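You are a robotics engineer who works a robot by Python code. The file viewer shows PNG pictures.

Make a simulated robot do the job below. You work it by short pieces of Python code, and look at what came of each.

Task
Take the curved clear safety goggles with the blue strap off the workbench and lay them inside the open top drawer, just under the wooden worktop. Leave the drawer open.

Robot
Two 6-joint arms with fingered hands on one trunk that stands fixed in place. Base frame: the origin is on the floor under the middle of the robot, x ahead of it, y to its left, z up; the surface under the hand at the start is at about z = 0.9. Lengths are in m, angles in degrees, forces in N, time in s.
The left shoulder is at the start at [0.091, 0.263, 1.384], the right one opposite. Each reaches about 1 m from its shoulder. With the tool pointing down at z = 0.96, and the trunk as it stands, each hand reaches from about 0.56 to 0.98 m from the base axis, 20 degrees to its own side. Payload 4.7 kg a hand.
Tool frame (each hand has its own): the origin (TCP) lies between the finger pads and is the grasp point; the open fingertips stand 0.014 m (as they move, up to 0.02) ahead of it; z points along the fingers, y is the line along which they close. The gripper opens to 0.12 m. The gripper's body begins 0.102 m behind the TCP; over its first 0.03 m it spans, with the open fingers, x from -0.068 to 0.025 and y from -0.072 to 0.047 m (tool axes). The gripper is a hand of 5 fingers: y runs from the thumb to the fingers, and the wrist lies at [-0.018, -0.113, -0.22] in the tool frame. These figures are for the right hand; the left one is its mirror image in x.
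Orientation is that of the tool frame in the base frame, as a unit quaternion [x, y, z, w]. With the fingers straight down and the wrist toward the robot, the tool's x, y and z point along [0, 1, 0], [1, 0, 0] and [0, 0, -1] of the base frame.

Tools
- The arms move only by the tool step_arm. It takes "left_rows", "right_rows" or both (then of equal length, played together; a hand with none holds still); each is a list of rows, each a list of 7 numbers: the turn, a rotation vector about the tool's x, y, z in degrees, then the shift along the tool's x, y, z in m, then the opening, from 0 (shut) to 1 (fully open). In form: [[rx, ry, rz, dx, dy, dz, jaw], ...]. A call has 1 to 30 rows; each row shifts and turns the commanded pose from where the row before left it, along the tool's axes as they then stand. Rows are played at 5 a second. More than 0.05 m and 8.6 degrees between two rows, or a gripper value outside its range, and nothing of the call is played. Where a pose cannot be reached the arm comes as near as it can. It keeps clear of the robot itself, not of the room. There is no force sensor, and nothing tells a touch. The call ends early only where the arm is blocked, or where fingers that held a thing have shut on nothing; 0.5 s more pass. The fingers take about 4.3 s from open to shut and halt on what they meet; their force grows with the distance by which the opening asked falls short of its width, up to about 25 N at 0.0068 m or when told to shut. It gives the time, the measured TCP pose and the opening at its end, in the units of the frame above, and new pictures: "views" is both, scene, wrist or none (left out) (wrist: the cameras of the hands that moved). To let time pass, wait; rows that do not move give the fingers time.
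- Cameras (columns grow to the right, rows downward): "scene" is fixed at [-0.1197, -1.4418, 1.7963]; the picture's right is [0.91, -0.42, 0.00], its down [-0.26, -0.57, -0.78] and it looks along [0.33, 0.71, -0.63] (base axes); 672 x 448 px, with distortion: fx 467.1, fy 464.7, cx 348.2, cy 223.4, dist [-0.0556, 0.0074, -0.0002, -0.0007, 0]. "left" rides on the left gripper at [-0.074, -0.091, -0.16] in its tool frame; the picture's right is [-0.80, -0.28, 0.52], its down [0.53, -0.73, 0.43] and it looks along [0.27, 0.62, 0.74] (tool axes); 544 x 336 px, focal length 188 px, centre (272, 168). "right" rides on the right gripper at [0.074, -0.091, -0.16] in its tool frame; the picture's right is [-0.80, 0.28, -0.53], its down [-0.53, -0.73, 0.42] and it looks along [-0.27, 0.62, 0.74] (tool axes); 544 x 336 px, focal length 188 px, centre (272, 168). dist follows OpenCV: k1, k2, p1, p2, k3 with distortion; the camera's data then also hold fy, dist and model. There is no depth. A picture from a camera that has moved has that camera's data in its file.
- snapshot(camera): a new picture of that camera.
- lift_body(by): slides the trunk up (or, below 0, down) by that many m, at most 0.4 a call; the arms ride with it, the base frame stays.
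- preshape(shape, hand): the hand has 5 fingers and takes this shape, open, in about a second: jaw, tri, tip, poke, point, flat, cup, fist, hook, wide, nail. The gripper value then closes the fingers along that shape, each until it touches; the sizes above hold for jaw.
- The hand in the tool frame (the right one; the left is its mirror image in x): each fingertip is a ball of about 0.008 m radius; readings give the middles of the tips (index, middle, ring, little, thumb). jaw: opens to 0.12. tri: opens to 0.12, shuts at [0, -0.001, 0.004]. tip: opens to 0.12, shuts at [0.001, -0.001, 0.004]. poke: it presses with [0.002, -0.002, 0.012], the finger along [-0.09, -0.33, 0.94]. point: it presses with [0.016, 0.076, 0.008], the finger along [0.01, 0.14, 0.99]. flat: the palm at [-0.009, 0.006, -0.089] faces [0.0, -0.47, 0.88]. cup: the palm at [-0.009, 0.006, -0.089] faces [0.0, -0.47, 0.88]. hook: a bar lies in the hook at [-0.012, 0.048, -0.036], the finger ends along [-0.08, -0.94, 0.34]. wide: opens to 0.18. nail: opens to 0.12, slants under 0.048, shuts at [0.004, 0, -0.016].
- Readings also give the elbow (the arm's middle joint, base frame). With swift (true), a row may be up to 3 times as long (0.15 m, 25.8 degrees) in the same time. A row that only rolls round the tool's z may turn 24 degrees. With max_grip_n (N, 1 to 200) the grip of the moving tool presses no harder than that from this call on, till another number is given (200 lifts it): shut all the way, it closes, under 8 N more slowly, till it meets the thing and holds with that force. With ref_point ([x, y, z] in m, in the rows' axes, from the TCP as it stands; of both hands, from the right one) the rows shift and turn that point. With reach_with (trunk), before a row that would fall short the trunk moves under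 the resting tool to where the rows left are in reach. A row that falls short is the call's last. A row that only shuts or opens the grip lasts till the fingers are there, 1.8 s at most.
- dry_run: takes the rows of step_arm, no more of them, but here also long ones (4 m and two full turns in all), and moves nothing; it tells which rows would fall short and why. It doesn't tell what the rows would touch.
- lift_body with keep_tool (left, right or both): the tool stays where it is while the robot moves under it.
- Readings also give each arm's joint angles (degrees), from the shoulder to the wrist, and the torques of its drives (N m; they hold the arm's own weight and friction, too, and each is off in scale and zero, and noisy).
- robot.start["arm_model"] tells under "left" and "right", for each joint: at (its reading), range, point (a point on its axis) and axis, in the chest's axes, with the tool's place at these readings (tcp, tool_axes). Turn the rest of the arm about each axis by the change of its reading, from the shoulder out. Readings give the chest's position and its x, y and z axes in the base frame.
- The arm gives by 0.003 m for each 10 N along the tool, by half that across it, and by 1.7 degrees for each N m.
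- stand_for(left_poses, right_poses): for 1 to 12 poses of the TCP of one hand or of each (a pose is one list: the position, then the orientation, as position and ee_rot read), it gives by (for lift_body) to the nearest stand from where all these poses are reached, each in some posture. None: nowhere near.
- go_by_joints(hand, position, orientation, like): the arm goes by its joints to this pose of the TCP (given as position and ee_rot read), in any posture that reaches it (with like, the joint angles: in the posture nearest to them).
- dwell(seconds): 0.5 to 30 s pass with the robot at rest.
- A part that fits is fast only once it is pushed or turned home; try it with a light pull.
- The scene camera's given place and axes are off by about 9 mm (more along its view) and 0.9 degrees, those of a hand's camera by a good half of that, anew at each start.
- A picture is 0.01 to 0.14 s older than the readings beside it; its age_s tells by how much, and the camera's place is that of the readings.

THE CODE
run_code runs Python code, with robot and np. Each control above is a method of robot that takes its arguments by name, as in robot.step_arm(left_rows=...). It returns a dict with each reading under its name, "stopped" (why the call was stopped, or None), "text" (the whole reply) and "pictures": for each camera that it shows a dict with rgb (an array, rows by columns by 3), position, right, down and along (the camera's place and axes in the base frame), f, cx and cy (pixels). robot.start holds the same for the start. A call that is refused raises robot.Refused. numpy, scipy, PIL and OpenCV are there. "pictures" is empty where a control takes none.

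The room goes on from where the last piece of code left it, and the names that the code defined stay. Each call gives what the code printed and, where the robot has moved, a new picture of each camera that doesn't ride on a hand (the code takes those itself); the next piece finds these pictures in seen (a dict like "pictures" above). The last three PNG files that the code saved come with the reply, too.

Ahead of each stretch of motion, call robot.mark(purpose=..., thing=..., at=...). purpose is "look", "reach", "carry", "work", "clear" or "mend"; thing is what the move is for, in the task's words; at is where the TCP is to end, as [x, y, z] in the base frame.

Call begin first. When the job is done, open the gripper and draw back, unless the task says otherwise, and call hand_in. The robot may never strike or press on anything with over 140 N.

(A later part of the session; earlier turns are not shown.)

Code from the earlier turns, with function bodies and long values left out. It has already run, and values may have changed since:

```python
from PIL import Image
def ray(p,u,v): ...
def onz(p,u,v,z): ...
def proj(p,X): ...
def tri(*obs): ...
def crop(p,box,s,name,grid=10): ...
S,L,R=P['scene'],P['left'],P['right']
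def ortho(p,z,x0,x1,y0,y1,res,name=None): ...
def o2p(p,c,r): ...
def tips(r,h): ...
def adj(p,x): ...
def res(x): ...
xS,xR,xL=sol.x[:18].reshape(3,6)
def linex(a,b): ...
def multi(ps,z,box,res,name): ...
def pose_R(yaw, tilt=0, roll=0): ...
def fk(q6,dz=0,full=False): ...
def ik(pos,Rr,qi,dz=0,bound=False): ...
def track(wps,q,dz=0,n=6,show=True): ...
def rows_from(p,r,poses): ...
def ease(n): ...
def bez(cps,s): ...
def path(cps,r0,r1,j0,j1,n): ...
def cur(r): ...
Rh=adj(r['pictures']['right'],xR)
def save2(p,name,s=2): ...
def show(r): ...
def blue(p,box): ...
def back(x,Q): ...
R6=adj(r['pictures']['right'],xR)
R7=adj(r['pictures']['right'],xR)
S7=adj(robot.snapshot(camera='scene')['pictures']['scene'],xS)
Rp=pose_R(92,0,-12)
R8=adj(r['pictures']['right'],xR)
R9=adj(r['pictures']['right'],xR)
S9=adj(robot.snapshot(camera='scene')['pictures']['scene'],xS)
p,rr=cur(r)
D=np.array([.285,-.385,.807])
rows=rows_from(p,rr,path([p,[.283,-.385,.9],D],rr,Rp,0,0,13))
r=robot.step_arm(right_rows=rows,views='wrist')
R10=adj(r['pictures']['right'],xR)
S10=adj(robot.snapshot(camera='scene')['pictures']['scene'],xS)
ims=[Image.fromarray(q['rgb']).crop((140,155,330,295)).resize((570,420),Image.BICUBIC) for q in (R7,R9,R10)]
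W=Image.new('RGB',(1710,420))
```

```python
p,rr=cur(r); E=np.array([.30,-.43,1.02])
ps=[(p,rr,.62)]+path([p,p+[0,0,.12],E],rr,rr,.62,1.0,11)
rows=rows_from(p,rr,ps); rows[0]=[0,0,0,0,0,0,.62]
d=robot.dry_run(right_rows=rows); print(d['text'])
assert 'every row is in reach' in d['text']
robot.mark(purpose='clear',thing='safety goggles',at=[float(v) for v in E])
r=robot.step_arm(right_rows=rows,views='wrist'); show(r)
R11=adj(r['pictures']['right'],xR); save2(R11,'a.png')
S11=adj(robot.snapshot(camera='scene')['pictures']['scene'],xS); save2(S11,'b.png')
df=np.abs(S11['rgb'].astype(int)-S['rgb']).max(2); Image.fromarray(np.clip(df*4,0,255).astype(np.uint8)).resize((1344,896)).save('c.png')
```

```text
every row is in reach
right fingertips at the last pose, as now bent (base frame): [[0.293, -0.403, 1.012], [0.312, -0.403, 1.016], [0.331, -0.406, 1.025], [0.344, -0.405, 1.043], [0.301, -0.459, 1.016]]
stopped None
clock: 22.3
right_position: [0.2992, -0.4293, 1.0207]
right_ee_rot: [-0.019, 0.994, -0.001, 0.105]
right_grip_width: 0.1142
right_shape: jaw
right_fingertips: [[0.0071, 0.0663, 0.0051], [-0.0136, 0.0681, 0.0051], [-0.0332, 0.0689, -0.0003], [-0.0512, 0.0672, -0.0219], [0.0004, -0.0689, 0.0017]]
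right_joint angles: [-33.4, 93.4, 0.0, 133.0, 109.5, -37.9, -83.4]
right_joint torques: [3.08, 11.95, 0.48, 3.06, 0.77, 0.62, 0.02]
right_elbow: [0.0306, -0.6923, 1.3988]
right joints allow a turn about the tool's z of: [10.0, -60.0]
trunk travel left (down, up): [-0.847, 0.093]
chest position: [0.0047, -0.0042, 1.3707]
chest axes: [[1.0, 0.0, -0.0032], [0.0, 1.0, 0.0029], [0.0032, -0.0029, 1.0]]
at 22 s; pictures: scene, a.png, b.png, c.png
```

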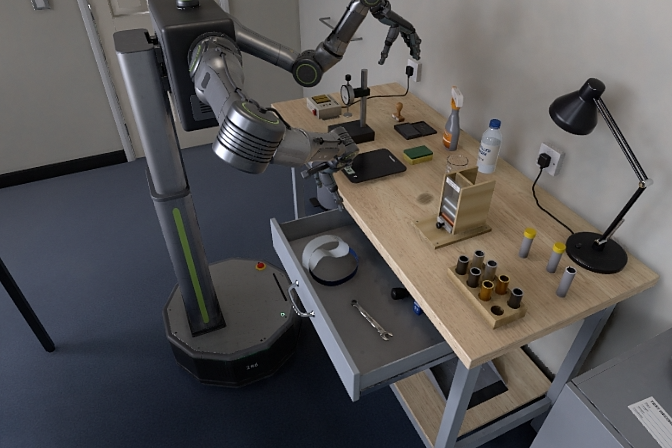

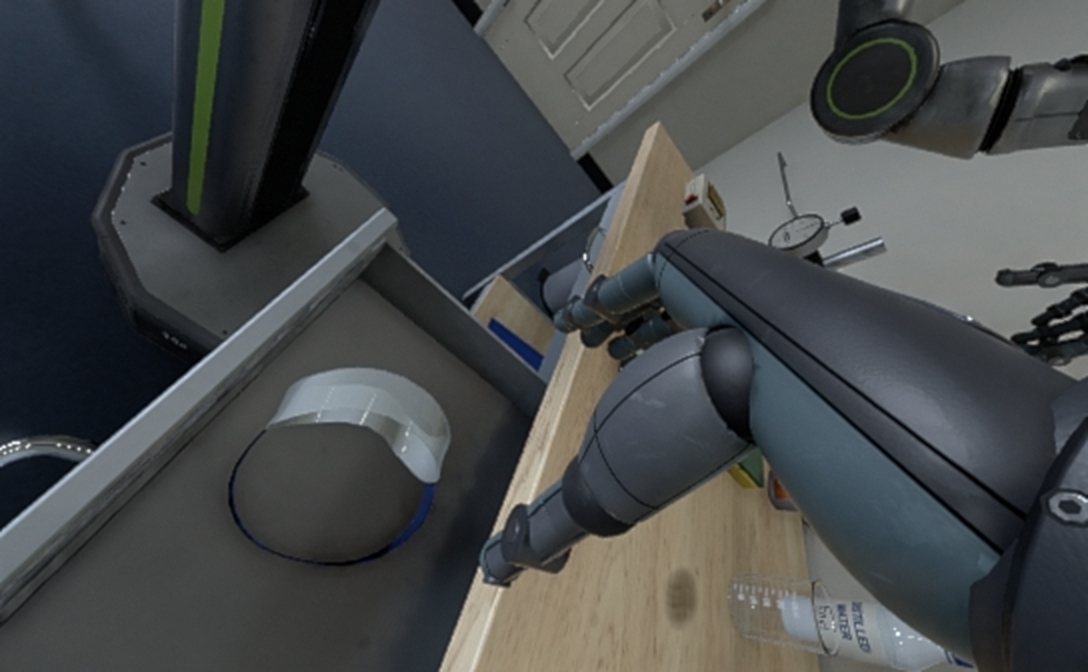

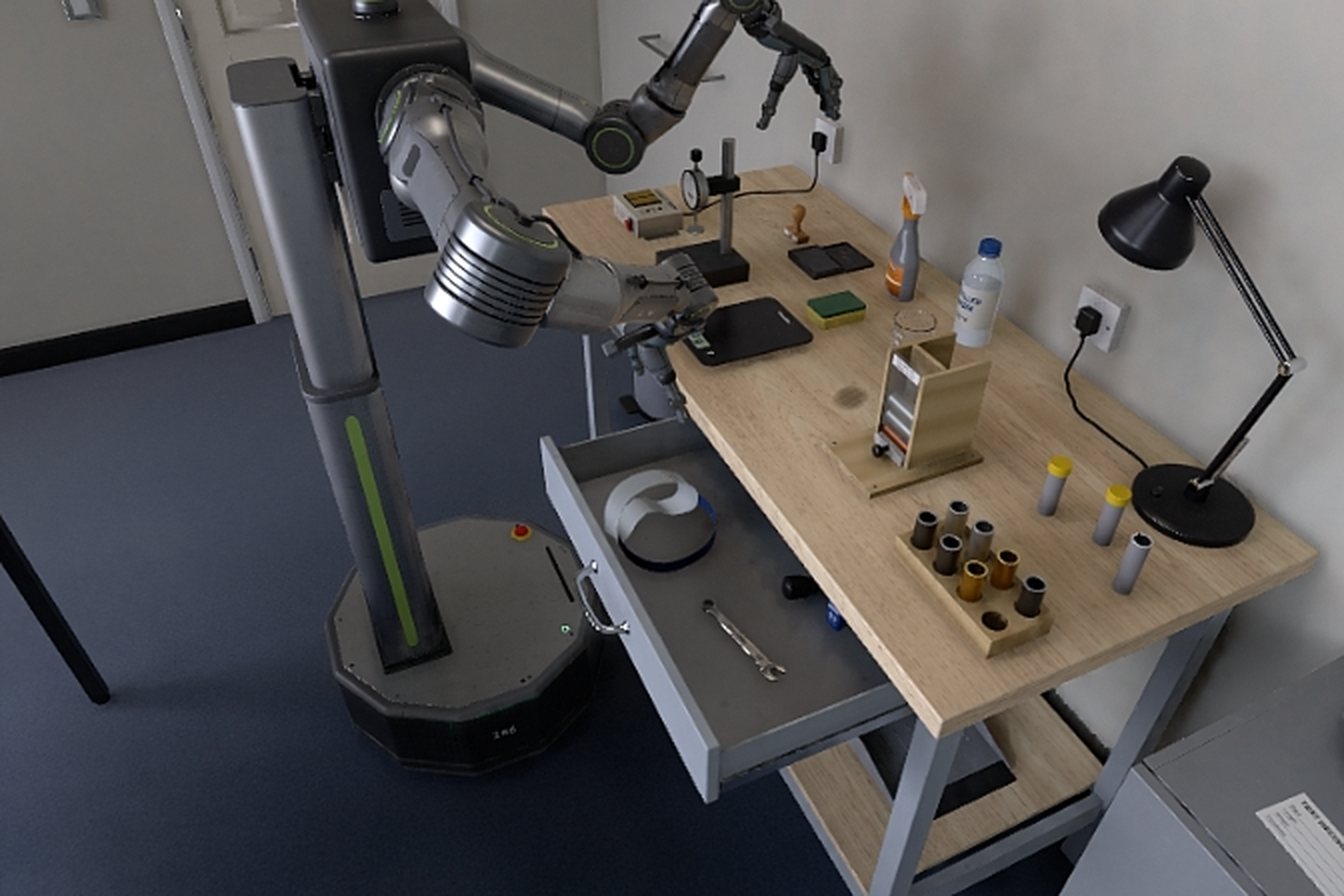

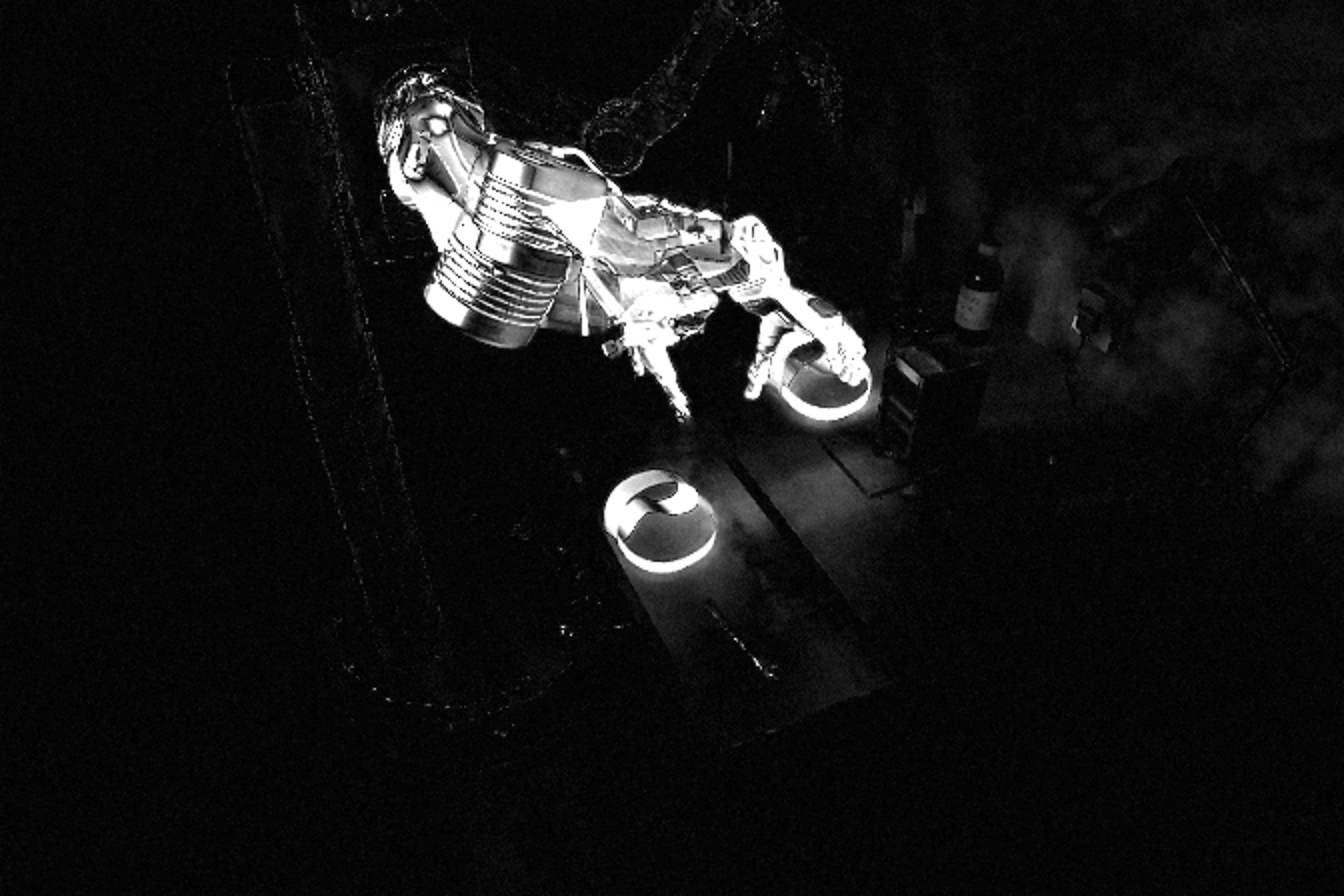

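Request:
hand_in()

```text
Handed in.
```

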